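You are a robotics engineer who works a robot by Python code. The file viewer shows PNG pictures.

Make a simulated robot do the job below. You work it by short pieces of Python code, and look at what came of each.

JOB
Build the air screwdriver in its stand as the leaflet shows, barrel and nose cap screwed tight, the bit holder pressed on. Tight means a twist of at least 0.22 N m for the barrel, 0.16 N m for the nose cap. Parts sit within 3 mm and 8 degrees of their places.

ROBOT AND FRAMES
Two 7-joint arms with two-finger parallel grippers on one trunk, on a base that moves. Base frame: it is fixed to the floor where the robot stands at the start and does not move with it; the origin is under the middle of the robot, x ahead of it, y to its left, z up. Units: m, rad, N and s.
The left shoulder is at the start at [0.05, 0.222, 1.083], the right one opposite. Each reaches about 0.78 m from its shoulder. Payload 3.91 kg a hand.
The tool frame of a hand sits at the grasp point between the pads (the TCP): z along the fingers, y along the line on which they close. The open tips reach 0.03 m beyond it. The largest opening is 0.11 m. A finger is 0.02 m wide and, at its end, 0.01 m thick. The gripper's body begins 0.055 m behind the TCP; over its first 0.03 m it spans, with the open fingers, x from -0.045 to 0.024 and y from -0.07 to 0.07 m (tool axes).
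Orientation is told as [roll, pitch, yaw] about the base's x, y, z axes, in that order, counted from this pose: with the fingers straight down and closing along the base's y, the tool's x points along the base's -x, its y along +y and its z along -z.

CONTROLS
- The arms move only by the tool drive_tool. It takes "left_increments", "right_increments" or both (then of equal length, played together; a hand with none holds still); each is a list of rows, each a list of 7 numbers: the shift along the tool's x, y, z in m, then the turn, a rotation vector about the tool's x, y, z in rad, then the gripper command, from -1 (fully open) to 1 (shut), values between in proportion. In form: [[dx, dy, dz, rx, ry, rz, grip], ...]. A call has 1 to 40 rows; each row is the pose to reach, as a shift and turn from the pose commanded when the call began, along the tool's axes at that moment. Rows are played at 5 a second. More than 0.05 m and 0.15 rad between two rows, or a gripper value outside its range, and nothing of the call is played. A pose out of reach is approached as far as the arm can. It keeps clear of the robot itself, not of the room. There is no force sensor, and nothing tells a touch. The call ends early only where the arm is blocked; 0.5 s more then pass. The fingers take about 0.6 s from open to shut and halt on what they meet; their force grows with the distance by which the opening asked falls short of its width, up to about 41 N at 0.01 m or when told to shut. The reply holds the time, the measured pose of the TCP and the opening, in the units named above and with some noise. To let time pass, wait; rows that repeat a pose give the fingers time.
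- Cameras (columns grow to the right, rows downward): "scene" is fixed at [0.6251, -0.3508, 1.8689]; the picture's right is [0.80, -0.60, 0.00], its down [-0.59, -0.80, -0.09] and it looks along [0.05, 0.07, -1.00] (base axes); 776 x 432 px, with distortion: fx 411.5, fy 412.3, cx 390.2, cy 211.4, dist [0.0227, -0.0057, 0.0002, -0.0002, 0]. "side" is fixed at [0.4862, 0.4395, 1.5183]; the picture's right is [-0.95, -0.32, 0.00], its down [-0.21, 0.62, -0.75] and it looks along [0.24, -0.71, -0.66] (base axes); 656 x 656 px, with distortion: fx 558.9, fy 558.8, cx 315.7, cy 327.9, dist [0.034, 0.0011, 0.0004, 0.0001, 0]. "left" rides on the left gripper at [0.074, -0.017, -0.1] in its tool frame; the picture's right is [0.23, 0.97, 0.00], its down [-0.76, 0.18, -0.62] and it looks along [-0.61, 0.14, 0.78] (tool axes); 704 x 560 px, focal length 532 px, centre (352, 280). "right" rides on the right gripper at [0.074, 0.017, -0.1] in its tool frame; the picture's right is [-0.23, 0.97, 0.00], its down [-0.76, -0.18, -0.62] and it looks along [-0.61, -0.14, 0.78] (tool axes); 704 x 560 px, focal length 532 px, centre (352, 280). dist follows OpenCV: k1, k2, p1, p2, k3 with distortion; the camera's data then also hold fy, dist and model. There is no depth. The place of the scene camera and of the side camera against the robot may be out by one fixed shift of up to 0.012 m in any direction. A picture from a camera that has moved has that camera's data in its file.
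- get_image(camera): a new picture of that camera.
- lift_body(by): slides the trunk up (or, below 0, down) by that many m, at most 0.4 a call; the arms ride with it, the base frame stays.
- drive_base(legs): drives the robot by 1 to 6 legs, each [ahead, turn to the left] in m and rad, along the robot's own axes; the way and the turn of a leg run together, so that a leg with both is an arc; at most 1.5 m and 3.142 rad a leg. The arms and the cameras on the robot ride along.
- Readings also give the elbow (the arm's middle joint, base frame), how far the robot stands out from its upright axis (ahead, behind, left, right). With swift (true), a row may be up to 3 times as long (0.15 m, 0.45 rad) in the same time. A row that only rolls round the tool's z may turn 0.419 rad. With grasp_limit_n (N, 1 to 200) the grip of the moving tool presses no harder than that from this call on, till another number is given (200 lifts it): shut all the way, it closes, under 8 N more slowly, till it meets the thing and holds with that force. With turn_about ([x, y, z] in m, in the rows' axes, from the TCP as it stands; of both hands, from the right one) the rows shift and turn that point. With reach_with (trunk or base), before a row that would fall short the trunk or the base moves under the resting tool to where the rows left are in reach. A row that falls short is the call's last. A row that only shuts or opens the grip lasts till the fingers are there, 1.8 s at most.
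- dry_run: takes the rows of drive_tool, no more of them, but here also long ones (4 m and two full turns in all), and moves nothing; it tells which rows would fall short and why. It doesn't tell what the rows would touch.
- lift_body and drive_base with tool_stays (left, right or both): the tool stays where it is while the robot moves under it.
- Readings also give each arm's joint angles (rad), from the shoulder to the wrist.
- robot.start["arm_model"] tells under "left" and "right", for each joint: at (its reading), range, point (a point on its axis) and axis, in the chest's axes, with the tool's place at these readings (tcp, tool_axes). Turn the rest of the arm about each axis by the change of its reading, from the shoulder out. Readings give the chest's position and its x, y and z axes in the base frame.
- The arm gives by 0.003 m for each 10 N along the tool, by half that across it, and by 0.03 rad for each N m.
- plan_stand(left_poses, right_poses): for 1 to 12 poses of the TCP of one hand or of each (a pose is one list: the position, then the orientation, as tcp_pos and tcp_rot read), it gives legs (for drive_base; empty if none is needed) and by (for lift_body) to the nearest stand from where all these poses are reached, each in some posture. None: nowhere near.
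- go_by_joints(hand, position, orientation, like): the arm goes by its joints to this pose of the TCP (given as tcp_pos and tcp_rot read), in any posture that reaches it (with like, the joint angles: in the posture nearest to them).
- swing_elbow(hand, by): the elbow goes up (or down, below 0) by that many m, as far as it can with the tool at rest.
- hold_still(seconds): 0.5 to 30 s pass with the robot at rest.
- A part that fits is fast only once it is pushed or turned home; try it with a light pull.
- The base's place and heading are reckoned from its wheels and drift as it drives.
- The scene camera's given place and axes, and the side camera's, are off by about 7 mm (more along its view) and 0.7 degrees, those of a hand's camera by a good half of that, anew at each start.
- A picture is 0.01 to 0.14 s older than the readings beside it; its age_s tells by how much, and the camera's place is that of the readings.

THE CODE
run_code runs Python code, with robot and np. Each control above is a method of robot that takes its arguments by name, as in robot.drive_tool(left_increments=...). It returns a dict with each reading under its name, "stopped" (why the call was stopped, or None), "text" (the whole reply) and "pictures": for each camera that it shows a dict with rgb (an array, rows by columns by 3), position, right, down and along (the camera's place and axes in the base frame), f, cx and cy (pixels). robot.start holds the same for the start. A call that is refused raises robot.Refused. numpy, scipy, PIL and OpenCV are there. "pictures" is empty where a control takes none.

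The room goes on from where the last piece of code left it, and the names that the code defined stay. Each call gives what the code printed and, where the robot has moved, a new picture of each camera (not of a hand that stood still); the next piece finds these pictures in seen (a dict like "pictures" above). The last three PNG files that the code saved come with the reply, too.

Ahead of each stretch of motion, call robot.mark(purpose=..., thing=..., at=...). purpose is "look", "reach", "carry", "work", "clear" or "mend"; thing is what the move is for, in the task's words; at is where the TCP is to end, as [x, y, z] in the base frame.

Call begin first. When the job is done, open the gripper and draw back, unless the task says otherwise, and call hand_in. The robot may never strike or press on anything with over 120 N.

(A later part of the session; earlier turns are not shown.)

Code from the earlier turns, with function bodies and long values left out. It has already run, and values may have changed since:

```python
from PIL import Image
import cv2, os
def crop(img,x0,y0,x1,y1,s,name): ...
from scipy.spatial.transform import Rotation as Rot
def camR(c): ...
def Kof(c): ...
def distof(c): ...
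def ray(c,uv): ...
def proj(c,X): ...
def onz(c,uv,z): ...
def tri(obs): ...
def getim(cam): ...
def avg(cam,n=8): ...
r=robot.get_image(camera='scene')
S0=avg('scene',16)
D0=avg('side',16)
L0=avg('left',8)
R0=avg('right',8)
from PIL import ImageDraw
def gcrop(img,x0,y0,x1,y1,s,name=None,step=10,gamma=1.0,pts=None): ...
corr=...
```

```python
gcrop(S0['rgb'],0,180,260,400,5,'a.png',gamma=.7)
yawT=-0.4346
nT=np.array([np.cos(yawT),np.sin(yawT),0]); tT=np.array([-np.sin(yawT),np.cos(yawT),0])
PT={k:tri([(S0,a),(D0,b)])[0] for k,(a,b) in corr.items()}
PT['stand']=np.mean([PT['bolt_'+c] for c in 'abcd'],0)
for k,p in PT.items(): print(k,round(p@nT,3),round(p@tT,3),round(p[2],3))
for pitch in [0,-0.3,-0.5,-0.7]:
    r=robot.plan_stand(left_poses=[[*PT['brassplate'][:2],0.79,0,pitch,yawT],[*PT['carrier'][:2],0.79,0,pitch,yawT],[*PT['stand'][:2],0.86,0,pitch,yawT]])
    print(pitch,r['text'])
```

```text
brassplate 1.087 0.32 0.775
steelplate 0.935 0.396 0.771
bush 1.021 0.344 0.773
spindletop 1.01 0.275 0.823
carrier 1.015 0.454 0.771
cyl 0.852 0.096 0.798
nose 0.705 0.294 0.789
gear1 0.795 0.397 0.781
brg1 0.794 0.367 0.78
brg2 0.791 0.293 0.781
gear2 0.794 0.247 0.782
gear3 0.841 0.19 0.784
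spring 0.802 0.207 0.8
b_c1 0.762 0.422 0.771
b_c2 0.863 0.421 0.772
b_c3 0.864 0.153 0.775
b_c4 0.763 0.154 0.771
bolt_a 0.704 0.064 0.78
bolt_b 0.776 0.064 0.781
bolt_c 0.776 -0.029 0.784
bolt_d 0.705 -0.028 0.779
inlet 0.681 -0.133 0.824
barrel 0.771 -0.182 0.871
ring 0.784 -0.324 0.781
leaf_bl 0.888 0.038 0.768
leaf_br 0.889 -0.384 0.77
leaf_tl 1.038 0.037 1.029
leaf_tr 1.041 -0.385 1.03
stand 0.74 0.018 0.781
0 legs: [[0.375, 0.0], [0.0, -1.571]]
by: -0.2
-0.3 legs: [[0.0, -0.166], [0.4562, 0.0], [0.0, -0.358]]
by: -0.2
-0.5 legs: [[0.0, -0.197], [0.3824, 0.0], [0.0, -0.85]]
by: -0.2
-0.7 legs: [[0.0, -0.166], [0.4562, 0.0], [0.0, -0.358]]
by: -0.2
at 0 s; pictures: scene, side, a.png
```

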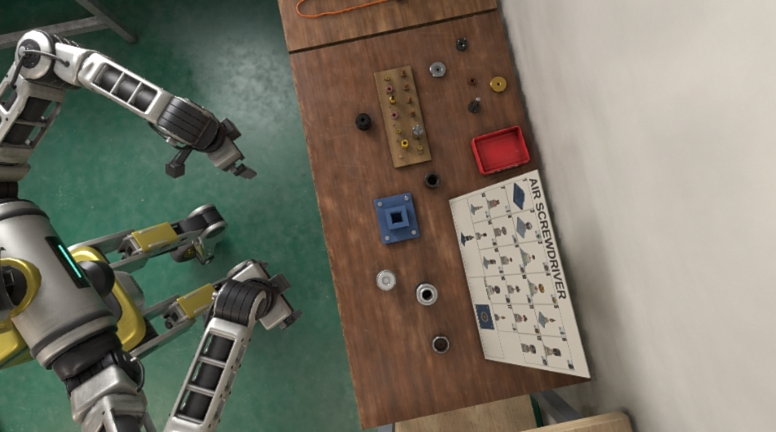

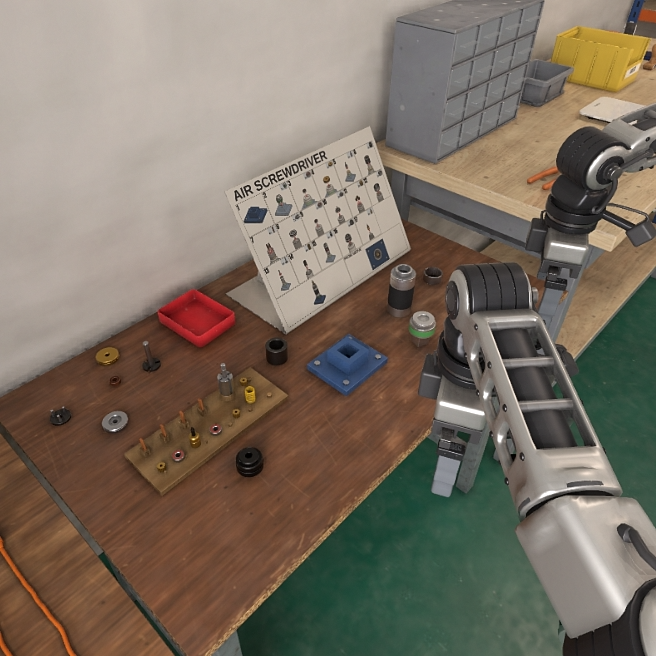

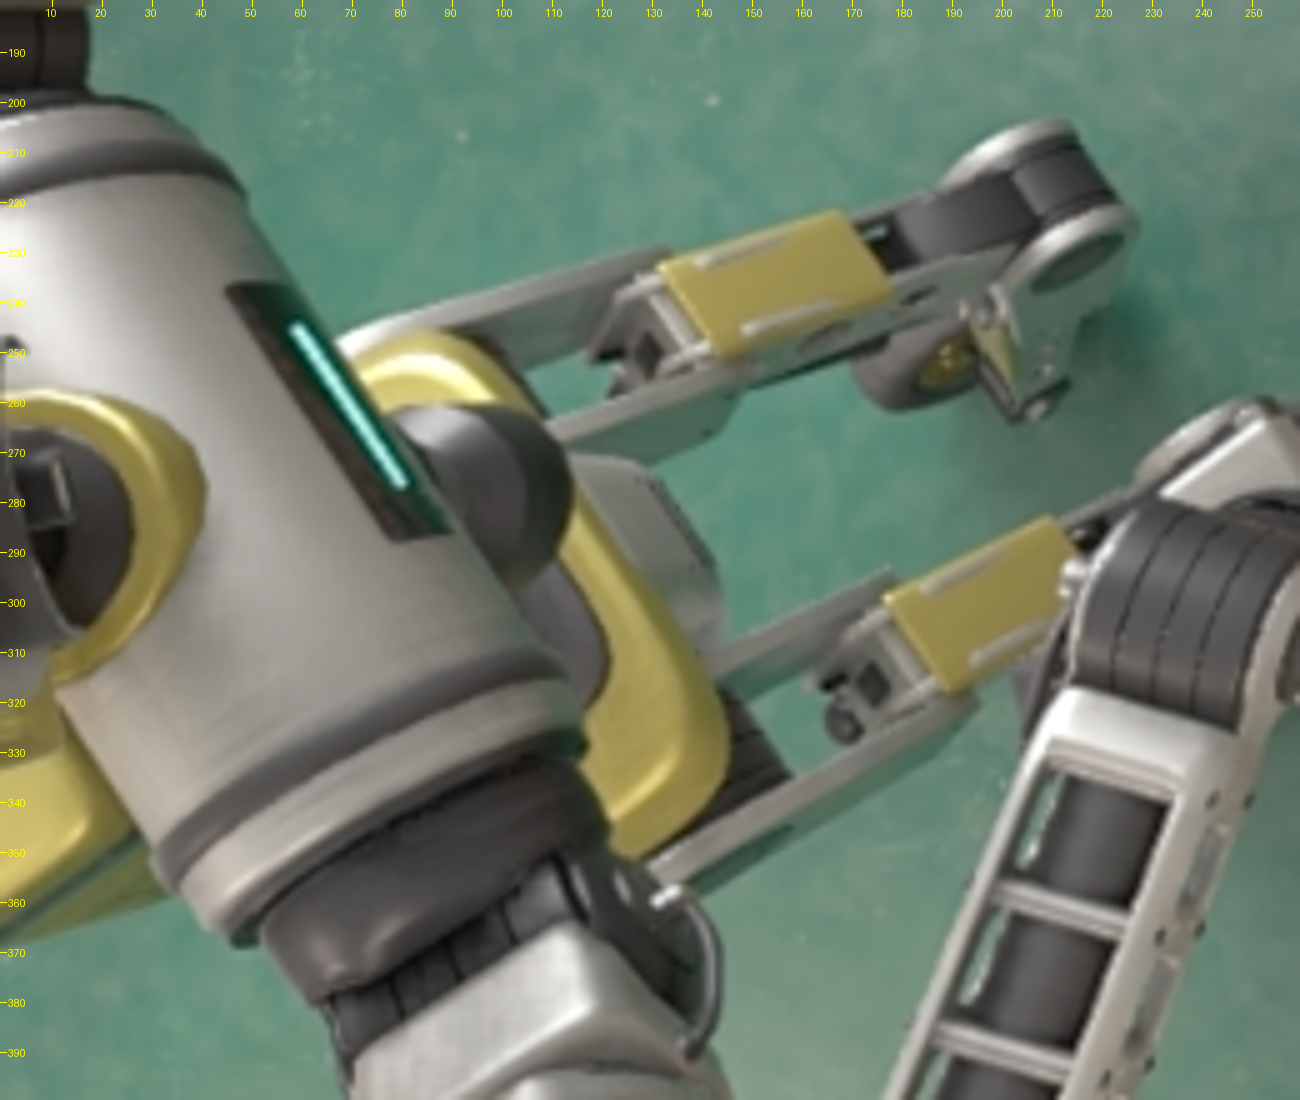

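```python
from scipy.optimize import least_squares
def sym(l,r):
    f=lambda p: np.r_[proj(S0,[p[0],p[1],p[2]])-l,proj(S0,[p[0],-p[1],p[2]])-r]
    s=least_squares(f,[0.1,0.1,0.6]); return s.x.round(3),s.fun.round(1)
print('thigh outer rear',sym((131,232),(189.5,318)))
print('thigh inner rear',sym((144,251),(176.5,299)))
print('thigh inner front',sym((177.5,238),(209.5,282.5)))
print('led',sym((59,244),(80,277)))
print('hip',sym((92,248),(144,322)))
print('grey',sym((129,275),(142,294)))
def ony(c,uv,y):
    d=ray(c,uv);return (c['position']+d*(y-c['position'][1])/d[1]).round(3)
for y in [0.08,0.1,0.12,0.14]:
    print(y,ony(S0,(216,231),y),ony(S0,(227,224),y),ony(S0,(187,252),y))
print(ony(S0,(113,283),0),ony(S0,(122,291),0))
gcrop(R0['rgb'],0,0,704,220,2,'a.png',gamma=.7,step=20)
gcrop(L0['rgb'],280,40,600,380,3,'b.png',gamma=.7,step=20)
gcrop(D0['rgb'],180,380,656,656,3,'c.png',gamma=.7,step=20)
```

```text
thigh outer rear (array([0.023, 0.159, 0.609]), array([-0.2,  0.2,  0.2, -0.2]))
thigh inner rear (array([0.022, 0.089, 0.606]), array([-0.2,  0.1,  0.2, -0.1]))
thigh inner front (array([0.091, 0.09 , 0.519]), array([ 0.3, -0.2, -0.3,  0.2]))
led (array([0.116, 0.039, 1.061]), array([-0.5,  0.3,  0.4, -0.3]))
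hip (array([-0.004,  0.121,  0.766]), array([ 0.6, -0.4, -0.6,  0.4]))
grey (array([-0.016,  0.033,  0.675]), array([ 0., -0., -0.,  0.]))
0.08 [0.153 0.08  0.36 ] [0.197 0.08  0.351] [0.025 0.08  0.358]
0.1 [0.131 0.1   0.29 ] [0.177 0.1   0.28 ] [-0.002  0.1    0.288]
0.12 [0.109 0.12  0.22 ] [0.157 0.12  0.21 ] [-0.03   0.12   0.218]
0.14 [0.087 0.14  0.15 ] [0.137 0.14  0.139] [-0.058  0.14   0.148]
[0.008 0.    0.8  ] [-0.043  0.     0.699]
at 0 s; pictures: a.png, b.png, c.png
```

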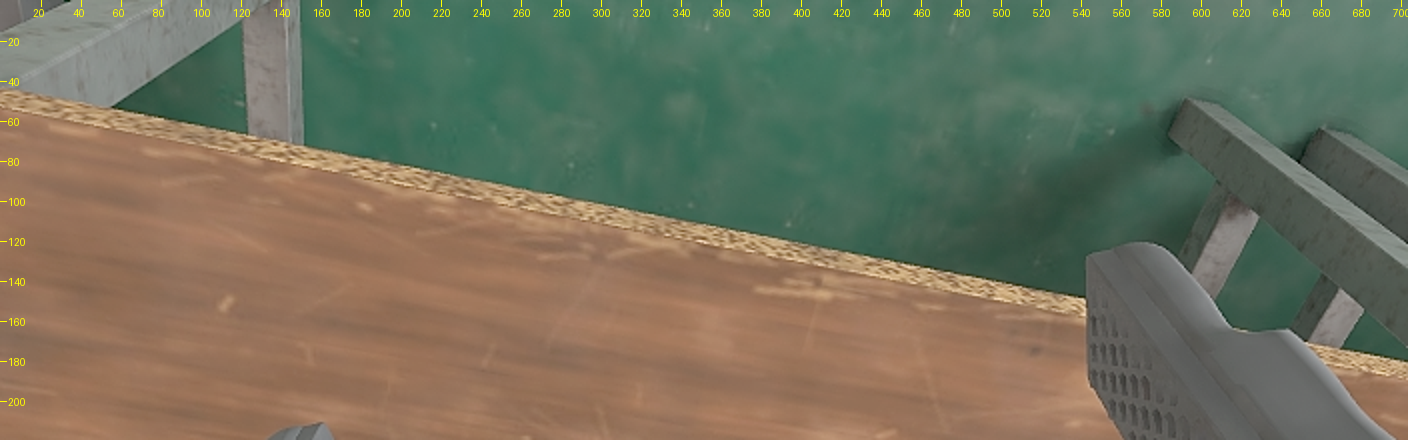

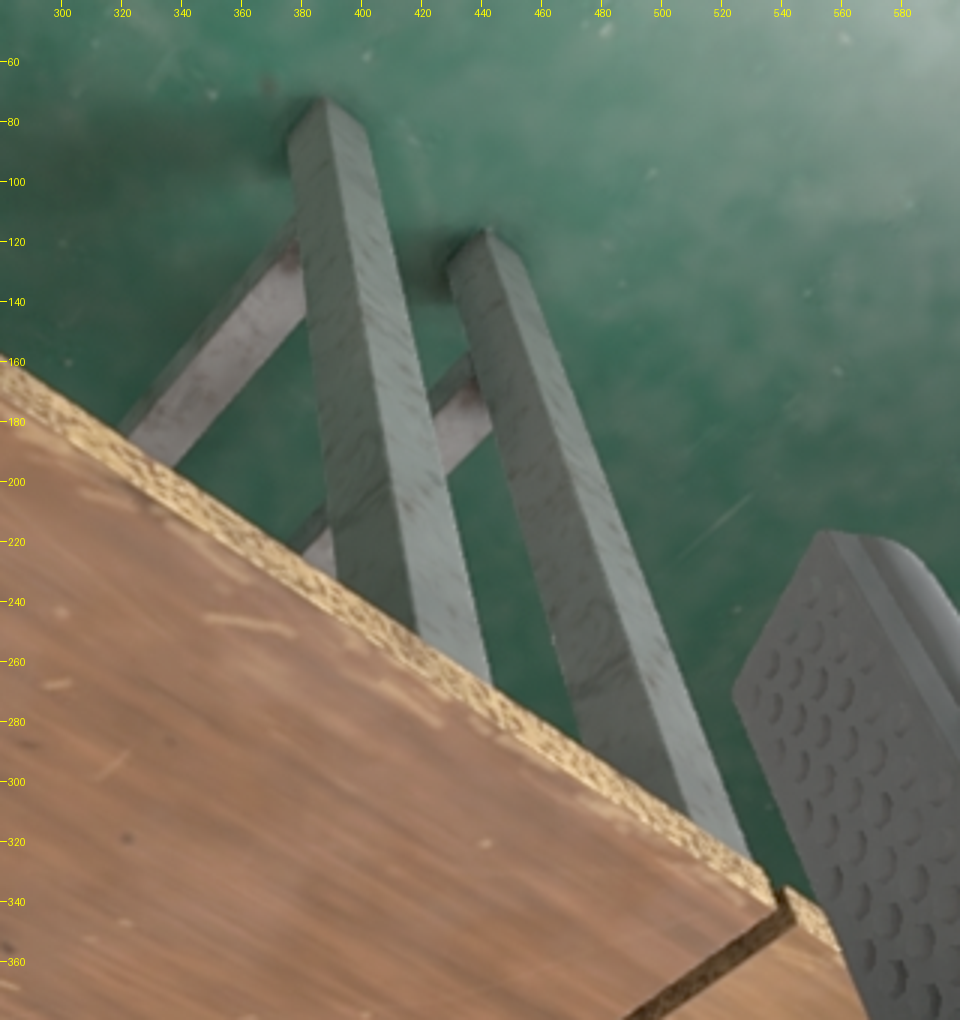

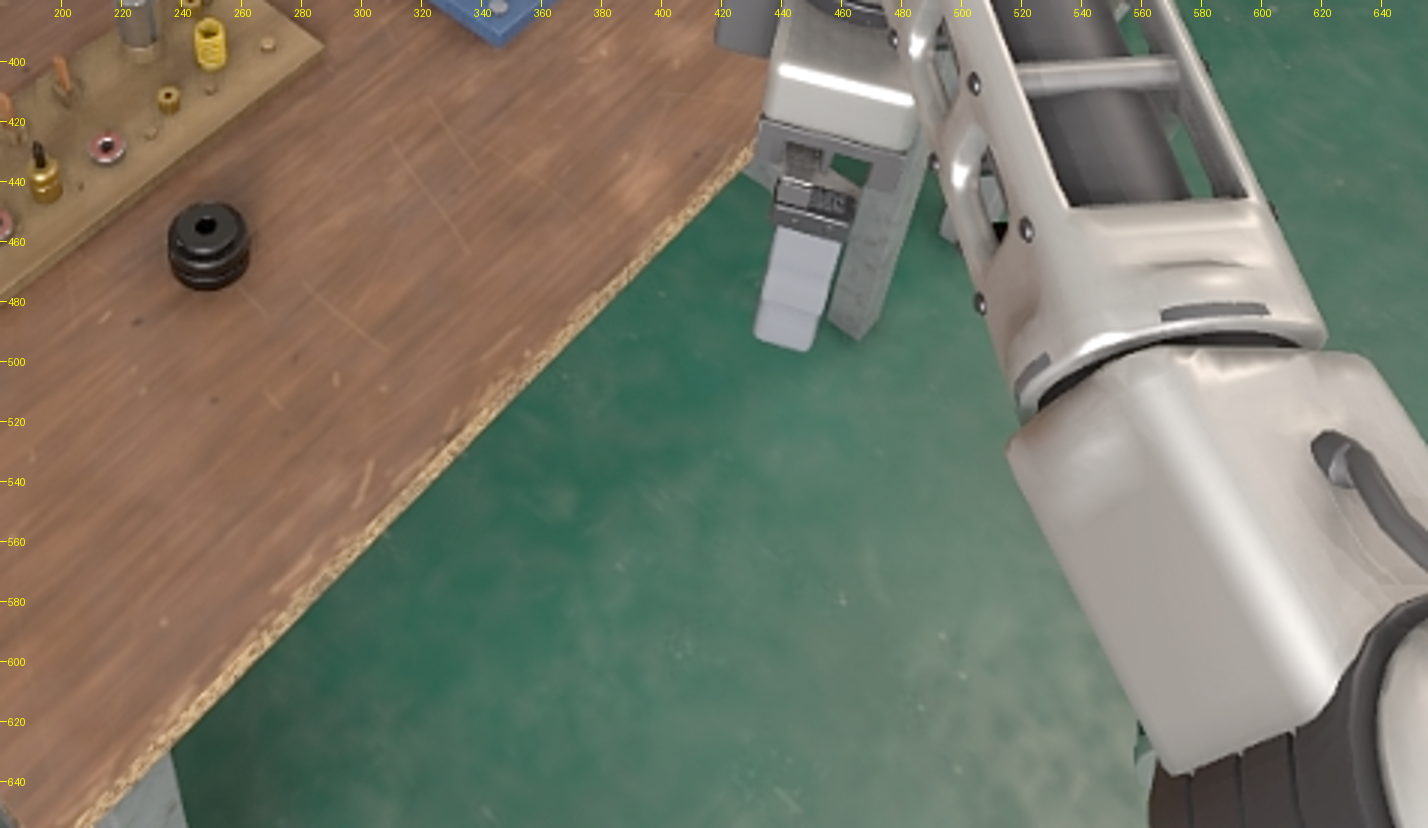

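```python
AM=robot.start['arm_model']
R_HOME=np.diag([-1.,1,-1])
def rpy2R(r): return Rot.from_euler('xyz',r).as_matrix()@R_HOME
def R2rpy(R): return Rot.from_matrix(R@R_HOME.T).as_euler('xyz')
def fk(h,q,allp=False):
    m=AM[h]; R=np.eye(3); t=np.zeros(3); pts=[]; axs=[]
    for i in range(7):
        a=np.array(m['axis'][i]);a=a/np.linalg.norm(a);p=np.array(m['point'][i])
        pts.append(R@p+t); axs.append(R@a)
        Ri=Rot.from_rotvec(a*(q[i]-m['at'][i])).as_matrix()
        t=t+R@(p-Ri@p); R=R@Ri
    pos=R@np.array(m['tcp'])+t; Rt=R@np.array(m['tool_axes']).T
    return (pos,Rt,np.array(pts),np.array(axs)) if allp else (pos,Rt)
def ik(h,pos,R,q0,w=0.01):
    lo,hi=np.array(AM[h]['range']).T
    def f(q):
        p,Rt=fk(h,q); return np.r_[(p-pos)*10,Rot.from_matrix(Rt@R.T).as_rotvec()*2,w*(q-q0)]
    s=least_squares(f,np.clip(q0,lo+.03,hi-.03),bounds=(lo+.02,hi-.02))
    p,Rt=fk(h,s.x); return s.x,np.linalg.norm(p-pos)
for h in ['left','right']:
    m=AM[h]; S=np.array(m['point'][1]);W=np.array(m['point'][5])
    for q4 in [0.035,0.3,0.5,0.7,2.3,2.51]:
        q=np.array(m['at']);q[3]=q4; p=fk(h,q,True)[2]; print(h,q4,np.linalg.norm(p[5]-p[1]).round(4),end='; ')
    print()
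u0,v0=0.43,0.095
for h,k,z,pitch in [('left','brassplate',.79,0),('left','brassplate',.79,-.25),('left','brassplate',.79,-.35),('left','carrier',.79,0),('left','spindletop',.83,0),('left','stand',.86,0),('left','stand',1.05,0),('left','nose',.8,0),('left','cyl',.8,0),('right','cyl',.8,0),('right','inlet',.83,0),('right','inlet',.9,0),('right','stand',.86,0),('right','stand',1.05,0),('right','barrel',.88,0),('right','ring',.8,0)]:
    p=np.array([PT[k]@nT-u0,PT[k]@tT-v0,z-1.0833])
    q,e=ik(h,p,rpy2R([0,pitch,0]),np.array(AM[h]['at']))
    print(h,k,z,pitch,q.round(2),round(e,4),fk(h,q,True)[2][3].round(2))
```

```text
left 0.035 0.5862; left 0.3 0.585; left 0.5 0.5773; left 0.7 0.5638; left 2.3 0.2758; left 2.51 0.2201; 
right 0.035 0.5862; right 0.3 0.585; right 0.5 0.5773; right 0.7 0.5638; right 2.3 0.2759; right 2.51 0.2201; 
left brassplate 0.79 0 [ 1.4   0.13 -1.62  0.27 -1.57  1.32 -2.98] 0.0165 [ 0.34  0.24 -0.05]
left brassplate 0.79 -0.25 [ 1.42  0.3  -1.71  0.6  -1.59  1.11 -2.81] 0.0 [ 0.34  0.29 -0.05]
left brassplate 0.79 -0.35 [ 1.43  0.4  -1.74  0.81 -1.67  1.   -2.66] 0.0 [ 0.33  0.32 -0.04]
left carrier 0.79 0 [ 1.4   0.62 -1.62  0.77 -1.57  1.36 -2.98] 0.0019 [ 0.3   0.38 -0.04]
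left spindletop 0.83 0 [ 1.51  0.4  -1.7   0.98 -1.53  1.41 -2.56] 0.0 [ 0.33  0.32 -0.02]
left stand 0.86 0 [ 1.58  0.02 -1.69  1.79 -1.58  1.45 -1.37] 0.0 [0.35 0.21 0.  ]
left stand 1.05 0 [ 1.98  0.02 -1.44  1.65 -1.15  1.67 -1.46] 0.0 [0.32 0.21 0.12]
left nose 0.8 0 [ 1.45  1.06 -1.86  2.42 -1.92  1.36 -1.74] 0.0 [ 0.21  0.47 -0.03]
left cyl 0.8 0 [ 1.48  0.23 -1.76  1.57 -1.66  1.36 -1.79] 0.0 [ 0.34  0.27 -0.03]
right cyl 0.8 0 [-1.13  2.55  0.88  2.07 -1.47  0.7  -1.81] 0.1059 [ 0.29 -0.38  0.1 ]
right inlet 0.83 0 [-0.91  2.19  0.51  2.49 -1.7   0.99 -1.77] 0.0075 [ 0.2  -0.46  0.1 ]
right inlet 0.9 0 [-0.51  2.28  0.41  2.49 -1.27  1.   -2.  ] 0.0123 [ 0.16 -0.44  0.16]
right stand 0.86 0 [-1.13  2.55  1.02  2.29 -1.48  1.03 -1.57] 0.0227 [ 0.29 -0.38  0.1 ]
right stand 1.05 0 [-1.03  2.55  1.57  2.08 -1.03  1.59 -1.65] 0.0055 [ 0.27 -0.37  0.13]
right barrel 0.88 0 [-0.61  2.24  0.34  2.22 -1.31  0.97 -2.26] 0.0 [ 0.17 -0.45  0.15]
right ring 0.8 0 [-0.66  1.95  0.1   1.9  -1.43  0.93 -2.71] 0.0 [ 0.13 -0.5   0.08]
at 0 s; pictures: none, as the robot has not moved
```

```python
for h in ['left','right']:
    ims=[getim(h) for i in range(10)]
    print(h,np.std([i['position'] for i in ims],0),np.std([i['along'] for i in ims],0),np.mean([i['position'] for i in ims],0), np.std(ims[0]['rgb'].astype(float)-ims[1]['rgb']))
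    Rt=rpy2R(robot.start[h+'_tcp_rot']);pt=np.array(robot.start[h+'_tcp_pos'])
    c=robot.start['pictures'][h]
    print(Rt.T@(c['position']-pt)); print((camR(c)@Rt).round(4))
    c=ims[0]
    print(Rt.T@(c['position']-pt)); print((camR(c)@Rt).round(4))
```

```text
left [5.55111512e-17 8.67361738e-19 0.00000000e+00] [1.11022302e-16 2.77555756e-17 1.11022302e-16] [0.3926 0.0057 1.119 ] 1.0884633072849914
[ 0.07163782 -0.01865682 -0.10014712]
[[ 0.2258  0.9742 -0.    ]
 [-0.763   0.1768 -0.6218]
 [-0.6057  0.1404  0.7832]]
[ 0.07163782 -0.01865682 -0.10014712]
[[ 0.2258  0.9742 -0.    ]
 [-0.763   0.1768 -0.6218]
 [-0.6057  0.1404  0.7832]]
right [0.00000000e+00 5.55111512e-17 2.22044605e-16] [0. 0. 0.] [ 0.3037 -0.2558  1.1315] 1.429332011424886
[ 0.0738      0.01739989 -0.09988265]
[[-2.275e-01  9.738e-01  2.000e-04]
 [-7.611e-01 -1.777e-01 -6.238e-01]
 [-6.074e-01 -1.421e-01  7.816e-01]]
[ 0.0738      0.01739989 -0.09988265]
[[-2.275e-01  9.738e-01  2.000e-04]
 [-7.611e-01 -1.777e-01 -6.238e-01]
 [-6.074e-01 -1.421e-01  7.816e-01]]
at 0 s; pictures: none, as the robot has not moved
```

```python
def nomHE(h):
    s=1 if h=='right' else -1
    a=np.arcsin(0.2275); t=np.arcsin(0.6237)
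    rad=np.array([np.cos(a),s*np.sin(a),0]); rt=np.array([-s*np.sin(a),np.cos(a),0])
    al=-rad*np.sin(t)+np.array([0,0,np.cos(t)]); dn=np.cross(al,rt)
    return np.array([rt,dn,al]), np.array([0.0738,s*0.0172,-0.1])
HE={h:nomHE(h) for h in ['left','right']}
print(HE)
def camat(h,p,R):
    M,t=HE[h]; Mw=M@R.T
    return dict(position=p+R@t,right=Mw[0],down=Mw[1],along=Mw[2],f=531.7,cx=352,cy=280)
def W(u,v,z): return nT*u+tT*v+np.array([0,0,z])
leaf=np.array([PT['leaf_tl'],PT['leaf_tr'],PT['leaf_br'],PT['leaf_bl']])
def leafpt(a,b): return leaf[0]*(1-a)*(1-b)+leaf[1]*a*(1-b)+leaf[2]*a*b+leaf[3]*(1-a)*b
steps=np.array([leafpt(0,.12),leafpt(1,.12),leafpt(1,.5),leafpt(.83,.74),leafpt(0,.74)])
cands=[(W(.72,-.17,1.04),[0,-.55,yawT+.2]),(W(.71,-.17,1.07),[0,-.6,yawT+.2]),(W(.72,-.20,1.06),[-.15,-.65,yawT+.2])]
im=Image.fromarray(R0['rgb']);d=ImageDraw.Draw(im)
for (p,r),col in zip(cands,['red','yellow','cyan']):
    c=camat('right',p,rpy2R(r)); print(c['position'], np.linalg.norm(c['position']-leafpt(.5,.45)))
    for poly in [leaf,steps]:
        d.polygon([tuple(x) for x in proj(c,poly)],outline=col)
    q,e=ik('right',p-[0,0,1.0833],rpy2R(r),np.array([1.2,0.4,-1.2,1.2,-1.5,1.2,-2.0])); print(q.round(2),e,fk('right',q,True)[2][3])
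im.save('a.png')
print(fk('right',[1.5,0.2,-1.5,1.5,-1.5,1.5,-1.5],True)[2].round(2), fk('right',[1.5,0.2,-1.5,1.5,-1.5,1.5,-1.5])[1].round(2))
print(fk('left',[1.5,0.2,-1.5,1.5,-1.5,1.5,-1.5],True)[2].round(2), fk('left',[1.5,0.2,-1.5,1.5,-1.5,1.5,-1.5])[1].round(2))
```

```text
{'left': (array([[ 0.2275    ,  0.97377808,  0.        ],
       [-0.76116708,  0.17782852, -0.6237    ],
       [-0.60734539,  0.14189175,  0.78166381]]), array([ 0.0738, -0.0172, -0.1   ])), 'right': (array([[-0.2275    ,  0.97377808,  0.        ],
       [-0.76116708, -0.17782852, -0.6237    ],
       [-0.60734539, -0.14189175,  0.78166381]]), array([ 0.0738,  0.0172, -0.1   ]))}
[ 0.47345804 -0.41384677  1.08667813] 0.4071231552707303
[ 1.61  1.03 -1.22  1.25 -1.9   1.44 -2.74] 2.651086607655421e-06 [ 0.21788802 -0.46833832  0.01440748]
[ 0.46225864 -0.40912746  1.11086295] 0.42878435981679874
[ 1.65  1.06 -1.18  1.32 -1.92  1.48 -2.71] 2.6280022075453623e-06 [ 0.21088501 -0.47257386  0.02017513]
[ 0.46245663 -0.42628139  1.0920055 ] 0.4140940387711444
[ 1.63  1.1  -1.23  1.36 -2.06  1.45 -2.66] 2.549869695052778e-06 [ 0.20218493 -0.47821803  0.0165086 ]
[[ 0.05 -0.16  0.  ]
 [ 0.05 -0.22  0.  ]
 [ 0.14 -0.24 -0.01]
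 [ 0.35 -0.26 -0.02]
 [ 0.39 -0.18 -0.02]
 [ 0.44  0.01 -0.01]
 [ 0.44  0.02 -0.06]] [[-0.93  0.35 -0.1 ]
 [ 0.33  0.93  0.16]
 [ 0.15  0.11 -0.98]]
[[ 0.05  0.16  0.  ]
 [ 0.05  0.22  0.  ]
 [ 0.14  0.24 -0.01]
 [ 0.34  0.26 -0.02]
 [ 0.39  0.18 -0.02]
 [ 0.44 -0.01 -0.01]
 [ 0.44 -0.02 -0.06]] [[-0.93 -0.35 -0.1 ]
 [-0.33  0.93 -0.16]
 [ 0.15 -0.11 -0.98]]
at 0 s; pictures: a.png
```

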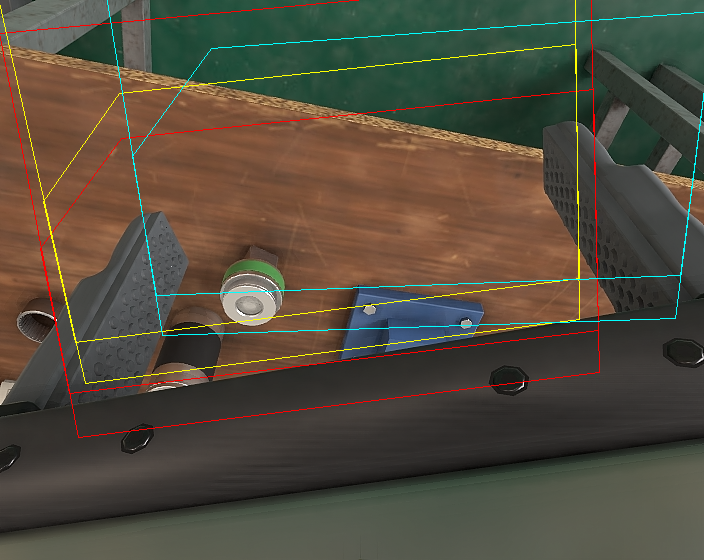

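```python
def toolfromcam(h,cp,Mw):
    M,t=HE[h]; R=Mw.T@M; return cp-R@t,R
def lookat(h,cp,target,uv,rightdir):
    # camera at cp, target appears at pixel uv, picture right ~ rightdir
    d=target-cp; d/=np.linalg.norm(d)
    dc=np.array([(uv[0]-352)/531.7,(uv[1]-280)/531.7,1]); dc/=np.linalg.norm(dc)
    Rr,_=Rot.align_vectors([d,rightdir],[dc,[1,0,0]],weights=[1000,1])
    return toolfromcam(h,cp,Rr.as_matrix().T)
im=Image.fromarray(R0['rgb']);d=ImageDraw.Draw(im)
for cp,uv,col in [(W(.60,-.17,1.09),(318,135),'red'),(W(.62,-.17,1.06),(340,110),'yellow')]:
    p,R=lookat('right',cp,leafpt(.5,.43),uv,tT)
    c=camat('right',p,R); print(p.round(3),R2rpy(R).round(3),p@nT, np.linalg.norm(c['position']-leafpt(.5,.45)))
    for poly in [leaf,steps]:
        d.polygon([tuple(x) for x in proj(c,poly)],outline=col)
    q,e=ik('right',p-[0,0,1.0833],R,np.array([1.2,0.4,-1.2,1.2,-1.5,1.2,-2.0])); print(q.round(2),e,fk('right',q,True)[2][3])
im.save('a.png')
```

```text
[ 0.587 -0.453  1.066] [-0.174 -0.716 -0.101] 0.7230469943003806 0.4118971353888038
[ 1.62  1.07 -1.22  1.4  -2.06  1.38 -2.7 ] 2.428370139926889e-06 [ 0.20916973 -0.4740113   0.01530006]
[ 0.605 -0.467  1.048] [-0.235 -0.798 -0.097] 0.7448613728814854 0.38135626689374597
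[ 1.57  1.07 -1.26  1.39 -2.17  1.25 -2.63] 2.200208534101317e-06 [ 0.20960159 -0.47411582  0.00661219]
at 0 s; pictures: a.png
```

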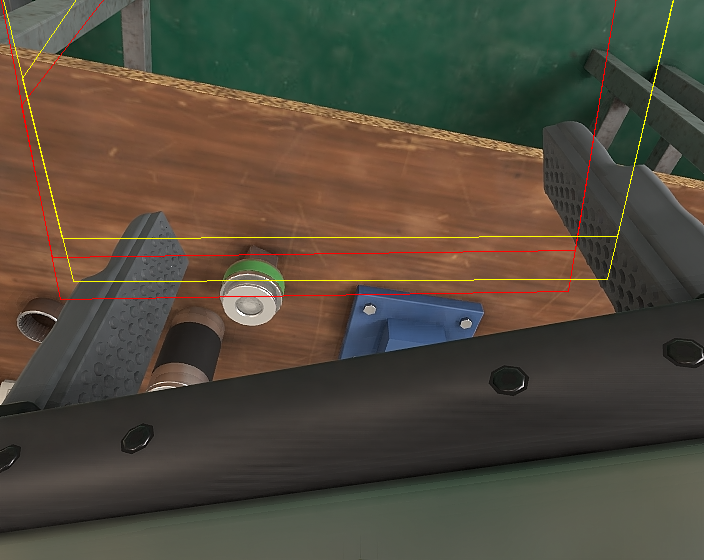

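```python
LOG=[]
def show(r,keys=('stopped','time','left_tcp_pos','left_tcp_rot','left_grip_width','right_tcp_pos','right_tcp_rot','right_grip_width','left_joint angles','right_joint angles','chest position','robot x, y, heading')):
    print({k:r[k] for k in keys if k in r})
ST=dict(robot.start)
def upd(r):
    global ST
    ST={k:v for k,v in r.items() if k!='pictures'}; LOG.append(ST); return r
q0=np.array(robot.start['right_joint angles'])
for s in np.linspace(0,1,6): print(fk('right',q0+(q-q0)*s)[0].round(2)+[0,0,1.08])
robot.mark(purpose='look',thing='leaflet',at=p.tolist())
r=upd(robot.go_by_joints(hand='right',position=p.tolist(),orientation=R2rpy(R).tolist(),like=q.tolist()))
print(r['text'])
R1=avg('right',8)
print(R.T@(R1['position']-np.array(r['right_tcp_pos'])))
im=Image.fromarray(R1['rgb'][::-1,::-1][260:]); im=im.resize((im.width*2,im.height*2),Image.LANCZOS); im.save('a.png')
```

```text
[ 0.38 -0.27  1.03]
[ 0.4  -0.41  1.06]
[ 0.41 -0.51  1.04]
[ 0.45 -0.54  0.99]
[ 0.52 -0.52  0.98]
[ 0.6  -0.47  1.04]
time: 4.2
left_tcp_pos: [0.4643, 0.0246, 1.0185]
left_tcp_rot: [0.001, 0.001, 0.002]
left_grip_width: 0.11
left_joint angles: [1.815, 0.253, -1.527, 1.395, -1.354, 1.714, -1.977]
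left_elbow: [0.3355, 0.2791, 1.1633]
right_tcp_pos: [0.6056, -0.4657, 1.048]
right_tcp_rot: [-0.233, -0.794, -0.1]
right_grip_width: 0.1099
right_joint angles: [1.501, 1.063, -1.171, 1.393, -2.203, 1.265, -2.642]
right_elbow: [0.2104, -0.4718, 1.0859]
trunk travel left (down, up): [-0.325, 0.157]
robot x, y, heading: [-0.0005, -0.0, -0.001]
stands out: [0.648, 0.293, 0.337, 0.539]
chest position: [-0.0002, -0.0007, 1.0902]
chest axes: [[1.0, 0.0, -0.0002], [0.0, 1.0, 0.0], [0.0002, 0.0, 1.0]]
[ 0.07360458  0.01654565 -0.10090232]
at 4 s; pictures: scene, right, side, a.png
```

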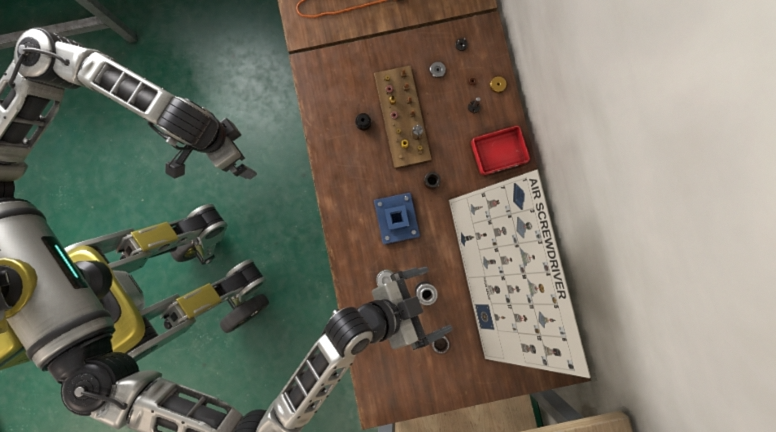

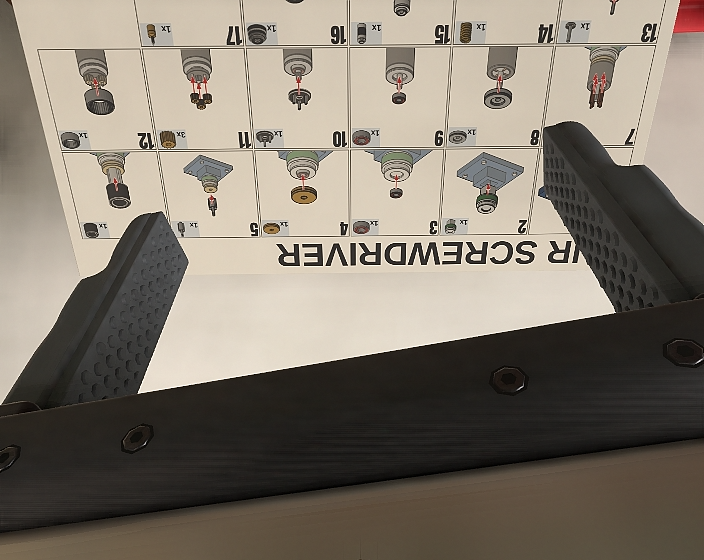

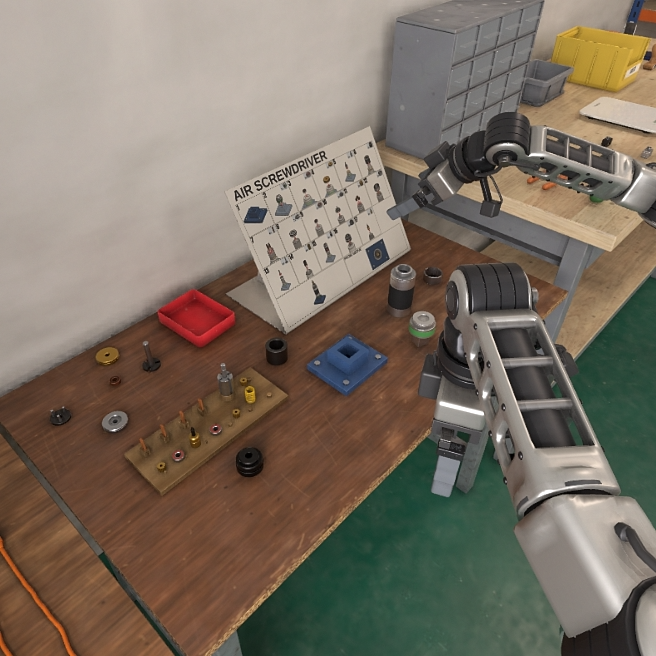

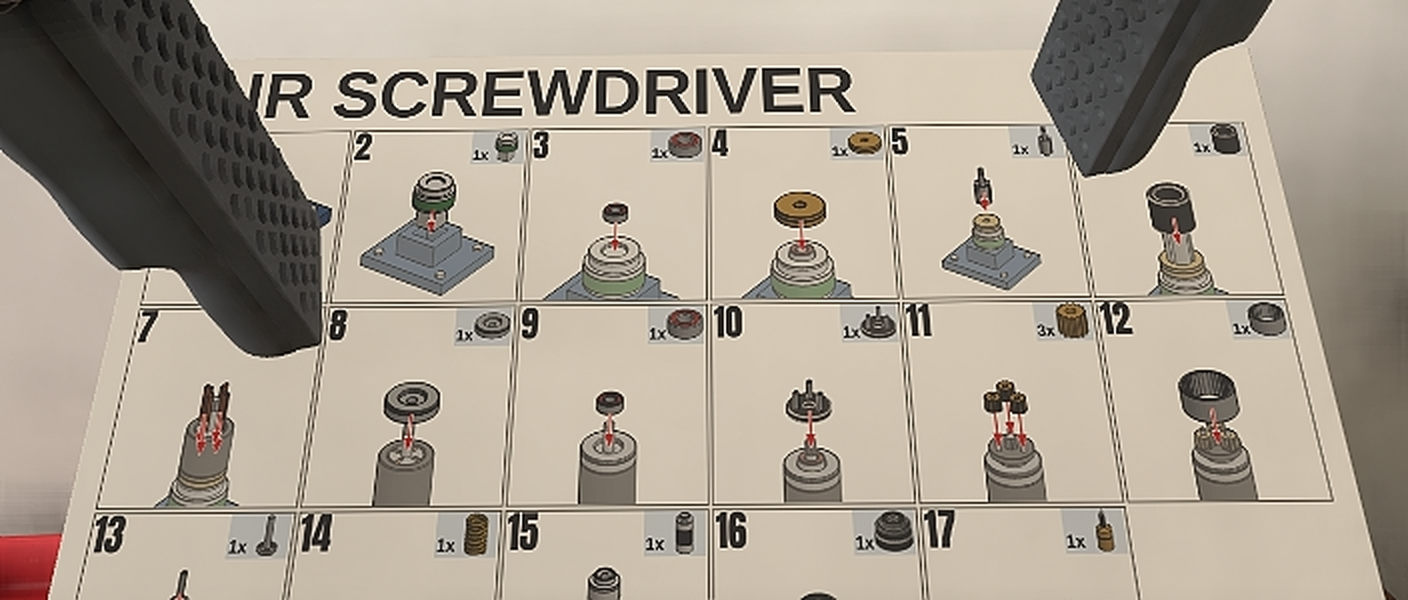

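```python
F=R1['rgb'][::-1,::-1]
gcrop(F,160,320,450,415,5,'a.png',step=0,gamma=.8)
gcrop(F,60,408,360,515,5,'b.png',step=0,gamma=.8)
im1=gcrop(F,355,408,660,515,5,None,step=0,gamma=.8); im2=gcrop(F,440,320,660,415,5,None,step=0,gamma=.8)
im=Image.new('RGB',(im1.width,im1.height+im2.height)); im.paste(im2,(0,0)); im.paste(im1,(0,im2.height)); im.save('c.png')
```

```text
at 4 s; pictures: a.png, b.png, c.png
```

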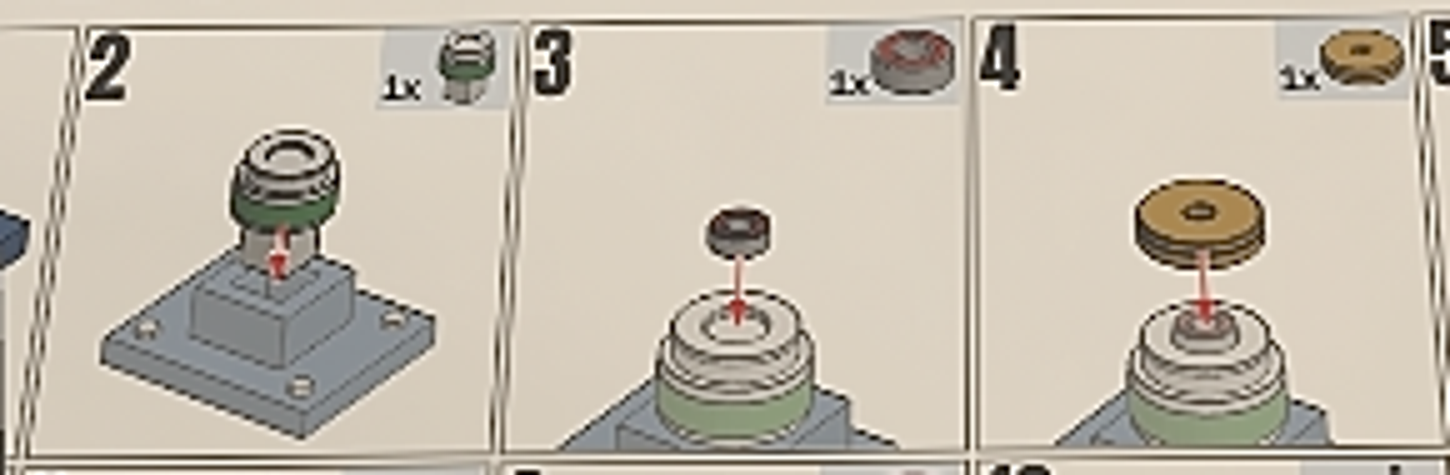

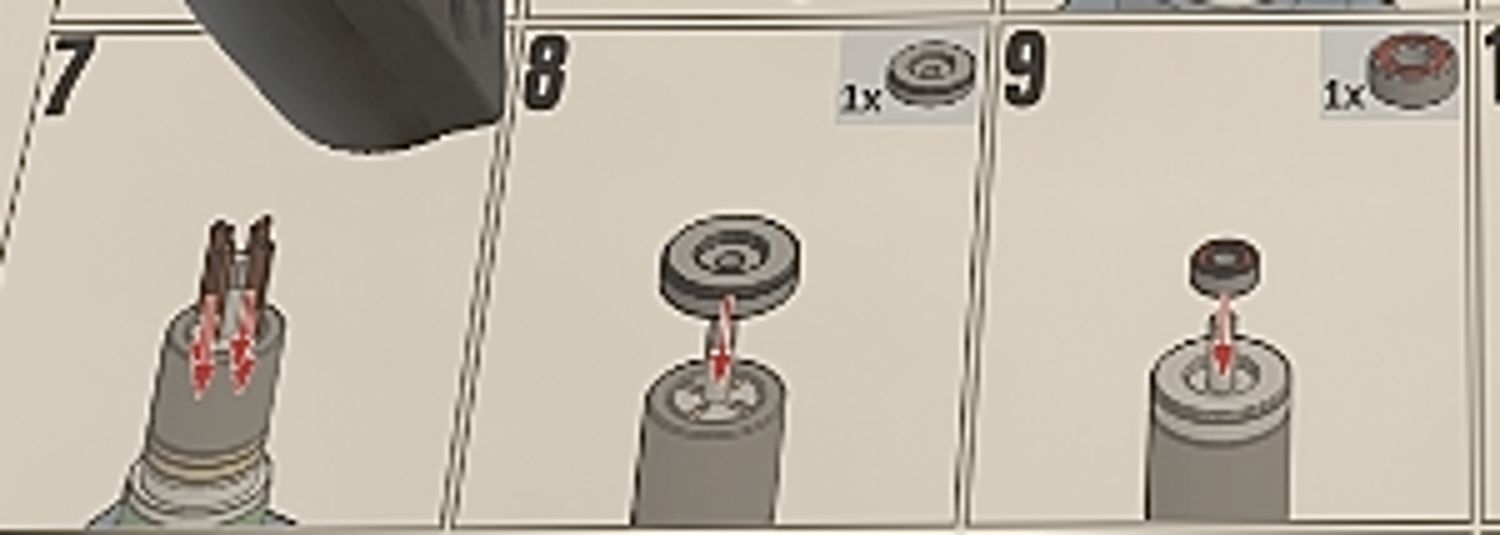

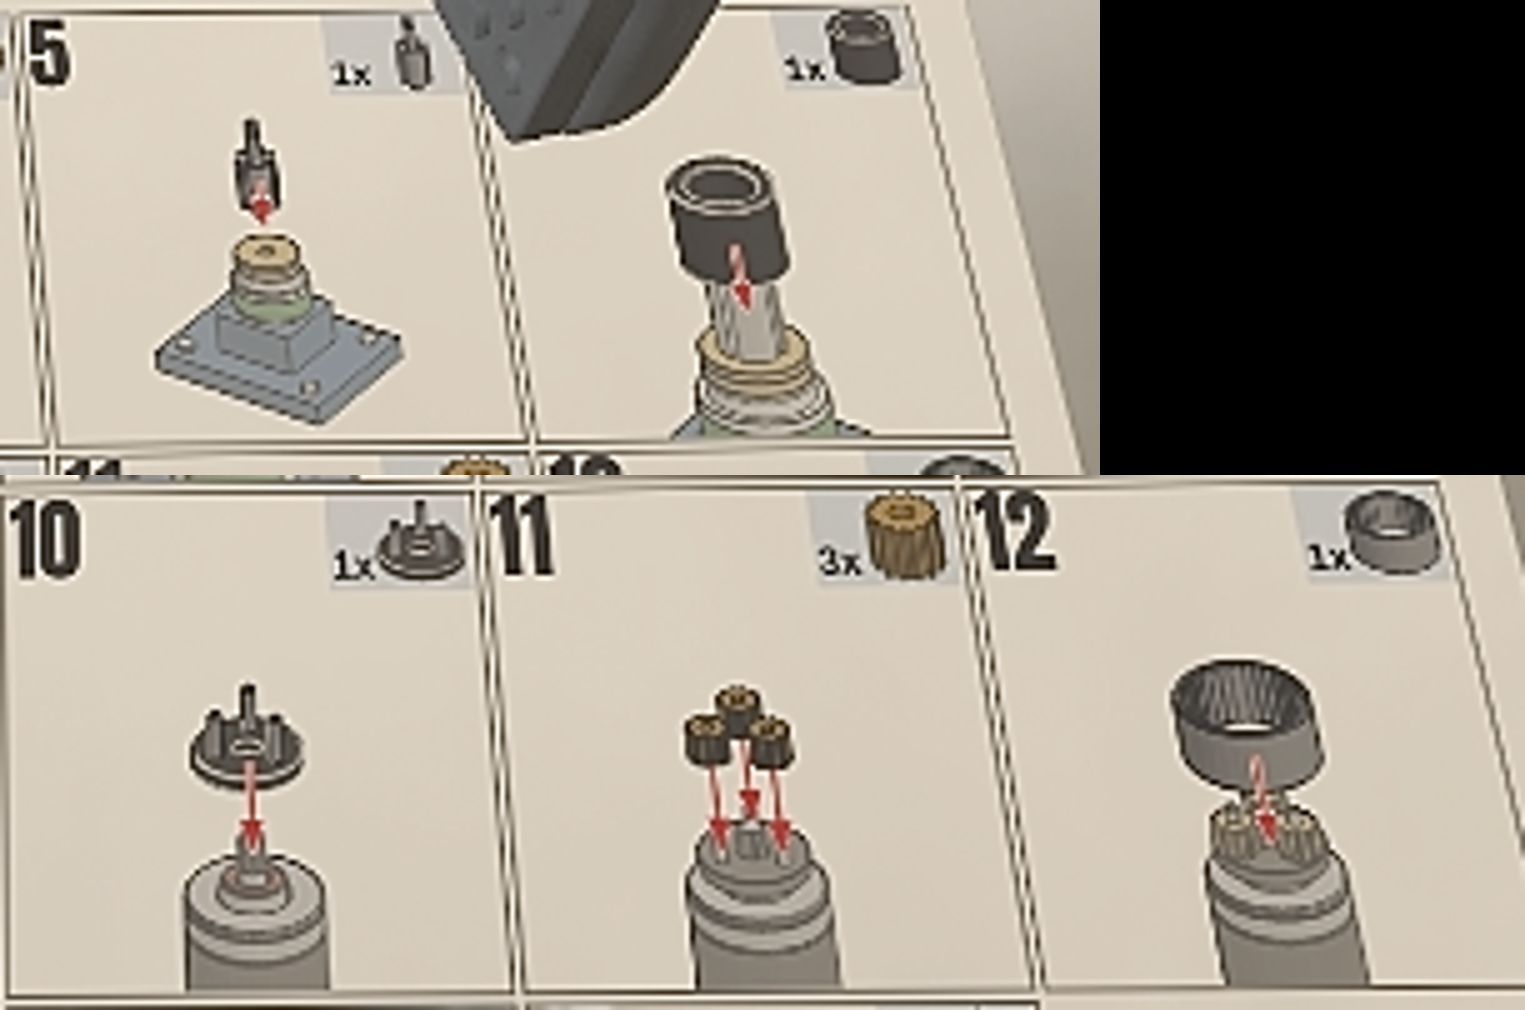

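```python
from scipy.spatial.transform import Slerp
CMD={'right':[p.copy(),R.copy()],'left':[np.array(robot.start['left_tcp_pos']),rpy2R([0,0,0])]}
GRIP={'left':-1.0,'right':-1.0}
def g4w(w): return float(np.clip(1-2*w/0.11,-1,1))
def densepath(start,wps,blend):
    # wps: list of (p,R,g); corners rounded with quadratic beziers
    Ps=[start[0]]+[np.array(w[0],float) for w in wps]; Rs=[start[1]]+[w[1] for w in wps]; Gs=[start[2]]+[w[2] for w in wps]
    n=len(wps); sl=Slerp(np.arange(n+1),Rot.from_matrix(np.array(Rs)))
    t=np.linspace(0,n,200*n+1); Pa=np.array(Ps)
    lin=lambda tt: np.array([np.interp(tt,np.arange(n+1),Pa[:,i]) for i in range(3)]).T
    P=lin(t)
    for k in range(1,n):
        b=blend[k-1] if np.ndim(blend) else blend
        l0=np.linalg.norm(Pa[k]-Pa[k-1]);l1=np.linalg.norm(Pa[k+1]-Pa[k])
        if b<=0 or min(l0,l1)<1e-4: continue
        a0=min(.49,b/l0);a1=min(.49,b/l1)
        A=lin(k-a0);B=lin(k+a1); m=(t>k-a0)&(t<k+a1)
        s=np.where(t[m]<k,.5*(t[m]-(k-a0))/a0,.5+.5*(t[m]-k)/a1)[:,None]
        P[m]=(1-s)**2*A+2*s*(1-s)*Pa[k]+s*s*B
    return t,P,sl,np.interp(t,np.arange(n+1),Gs)
def plan(h,wps,v=0.04,w=0.12,blend=0.03,n=None,ramp=2.0):
    wps=[(x[0],x[1] if len(x)>1 and x[1] is not None else None,x[2] if len(x)>2 else None) for x in wps]
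    Rl,gl=CMD[h][1],GRIP[h]; ww=[]
    for a,b,c in wps:
        Rl=Rl if b is None else b; gl=gl if c is None else c; ww.append((a,Rl,gl))
    t,P,sl,G=densepath((CMD[h][0],CMD[h][1],GRIP[h]),ww,blend)
    Rr=sl(t); vs=np.array([v[min(int(x),len(v)-1)] for x in t[:-1]]) if np.ndim(v) else v
    dR=(Rr[:-1].inv()*Rr[1:]).magnitude()
    ds=np.maximum(np.maximum(np.linalg.norm(np.diff(P,axis=0),axis=1)/vs,dR/w),np.abs(np.diff(G))/0.6)+1e-9
    s=np.r_[0,np.cumsum(ds)]; L=s[-1]
    N=max(2,int(np.ceil(L+ramp))) if n is None else n
    ta=min(ramp,N/2); tt=np.arange(1,N+1.0); vm=L/(N-ta)
    ss=np.where(tt<ta,.5*vm*tt**2/ta,np.where(tt<=N-ta,vm*(tt-ta/2),L-.5*vm*(N-tt)**2/ta))
    ti=np.clip(np.interp(ss,s,t),0,t[-1]); ti[-1]=t[-1]
    return [(np.array([np.interp(x,t,P[:,i]) for i in range(3)]),sl(x).as_matrix(),float(np.interp(x,t,G))) for x in ti]
def torows(h,poses):
    p0,R0_=CMD[h]
    return [[*(R0_.T@(p-p0)),*Rot.from_matrix(R0_.T@R).as_rotvec(),g] for p,R,g in poses]
def meas(h): return np.array(ST[h+'_tcp_pos']),rpy2R(ST[h+'_tcp_rot'])
def status(hs=('left','right')):
    for h in hs:
        p,R=meas(h); print(h,'p',p,'err mm',((p-CMD[h][0])*1000).round(1),'rot err',Rot.from_matrix(R@CMD[h][1].T).as_rotvec().round(4),'w',ST[h+'_grip_width'],'q',np.round(ST[h+'_joint angles'],2).tolist())
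def play(left=None,right=None,dry=False,quiet=False,**kw):
    d={h:x for h,x in [('left',left),('right',right)] if x is not None}
    N=max(len(x) for x in d.values())
    d={h:x+[x[-1]]*(N-len(x)) for h,x in d.items()}
    args={h+'_increments':[[float(y) for y in r] for r in torows(h,x)] for h,x in d.items()}
    if dry:
        r=robot.dry_run(**args); print(N,'rows;',r['text']); return r
    r=upd(robot.drive_tool(**args,**kw))
    for h,x in d.items(): CMD[h]=[x[-1][0].copy(),x[-1][1].copy()]; GRIP[h]=x[-1][2]
    if r['stopped']: print('STOPPED',r['stopped']); print(r['text'])
    if not quiet: print('t',r['time'],'rows',N,'chest',r['chest position']); status(d.keys())
    return r
VIEWS={}
def snap(name,h,n=6):
    c=avg(h,n); c['hand']=h
    if h in CMD: c['cmd']=[x.copy() for x in CMD[h]]; c['meas']=meas(h); c['w']=ST[h+'_grip_width']
    c['base']=list(ST['robot x, y, heading']); VIEWS[name]=c; return c
R0['hand']='right';L0['hand']='left';VIEWS['R0']=R0;VIEWS['L0']=L0
R1=snap('R1','right')
p2,R2=lookat('right',W(.60,-.165,1.02),leafpt(.5,.74),(335,105),tT+0.0)
print(p2,R2rpy(R2),p2@nT,p2@tT)
robot.mark(purpose='reach',thing='inlet body (step 2)',at=p2.tolist())
r=play(right=plan('right',[(p2,R2)]))
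R2v=snap('R2','right')
F=R2v['rgb'][::-1,::-1]
gcrop(F,0,300,360,560,4,'a.png',step=0,gamma=.8)
gcrop(F,330,300,704,560,4,'b.png',step=0,gamma=.8)
```

```text
[ 0.58629374 -0.4529857   0.99297646] [-0.18658167 -0.68425096 -0.13304173] 0.7225195640767762 -0.16401790419158202
t 5.4 rows 4 chest [-0.0003, -0.0007, 1.0902]
right p [ 0.5867 -0.4534  0.9926] err mm [ 0.4 -0.4 -0.4] rot err [-0.0054 -0.0031  0.002 ] w 0.1099 q [1.41, 1.1, -1.2, 1.47, -2.16, 1.28, -2.58]
at 5 s; pictures: scene, right, side, a.png, b.png
```

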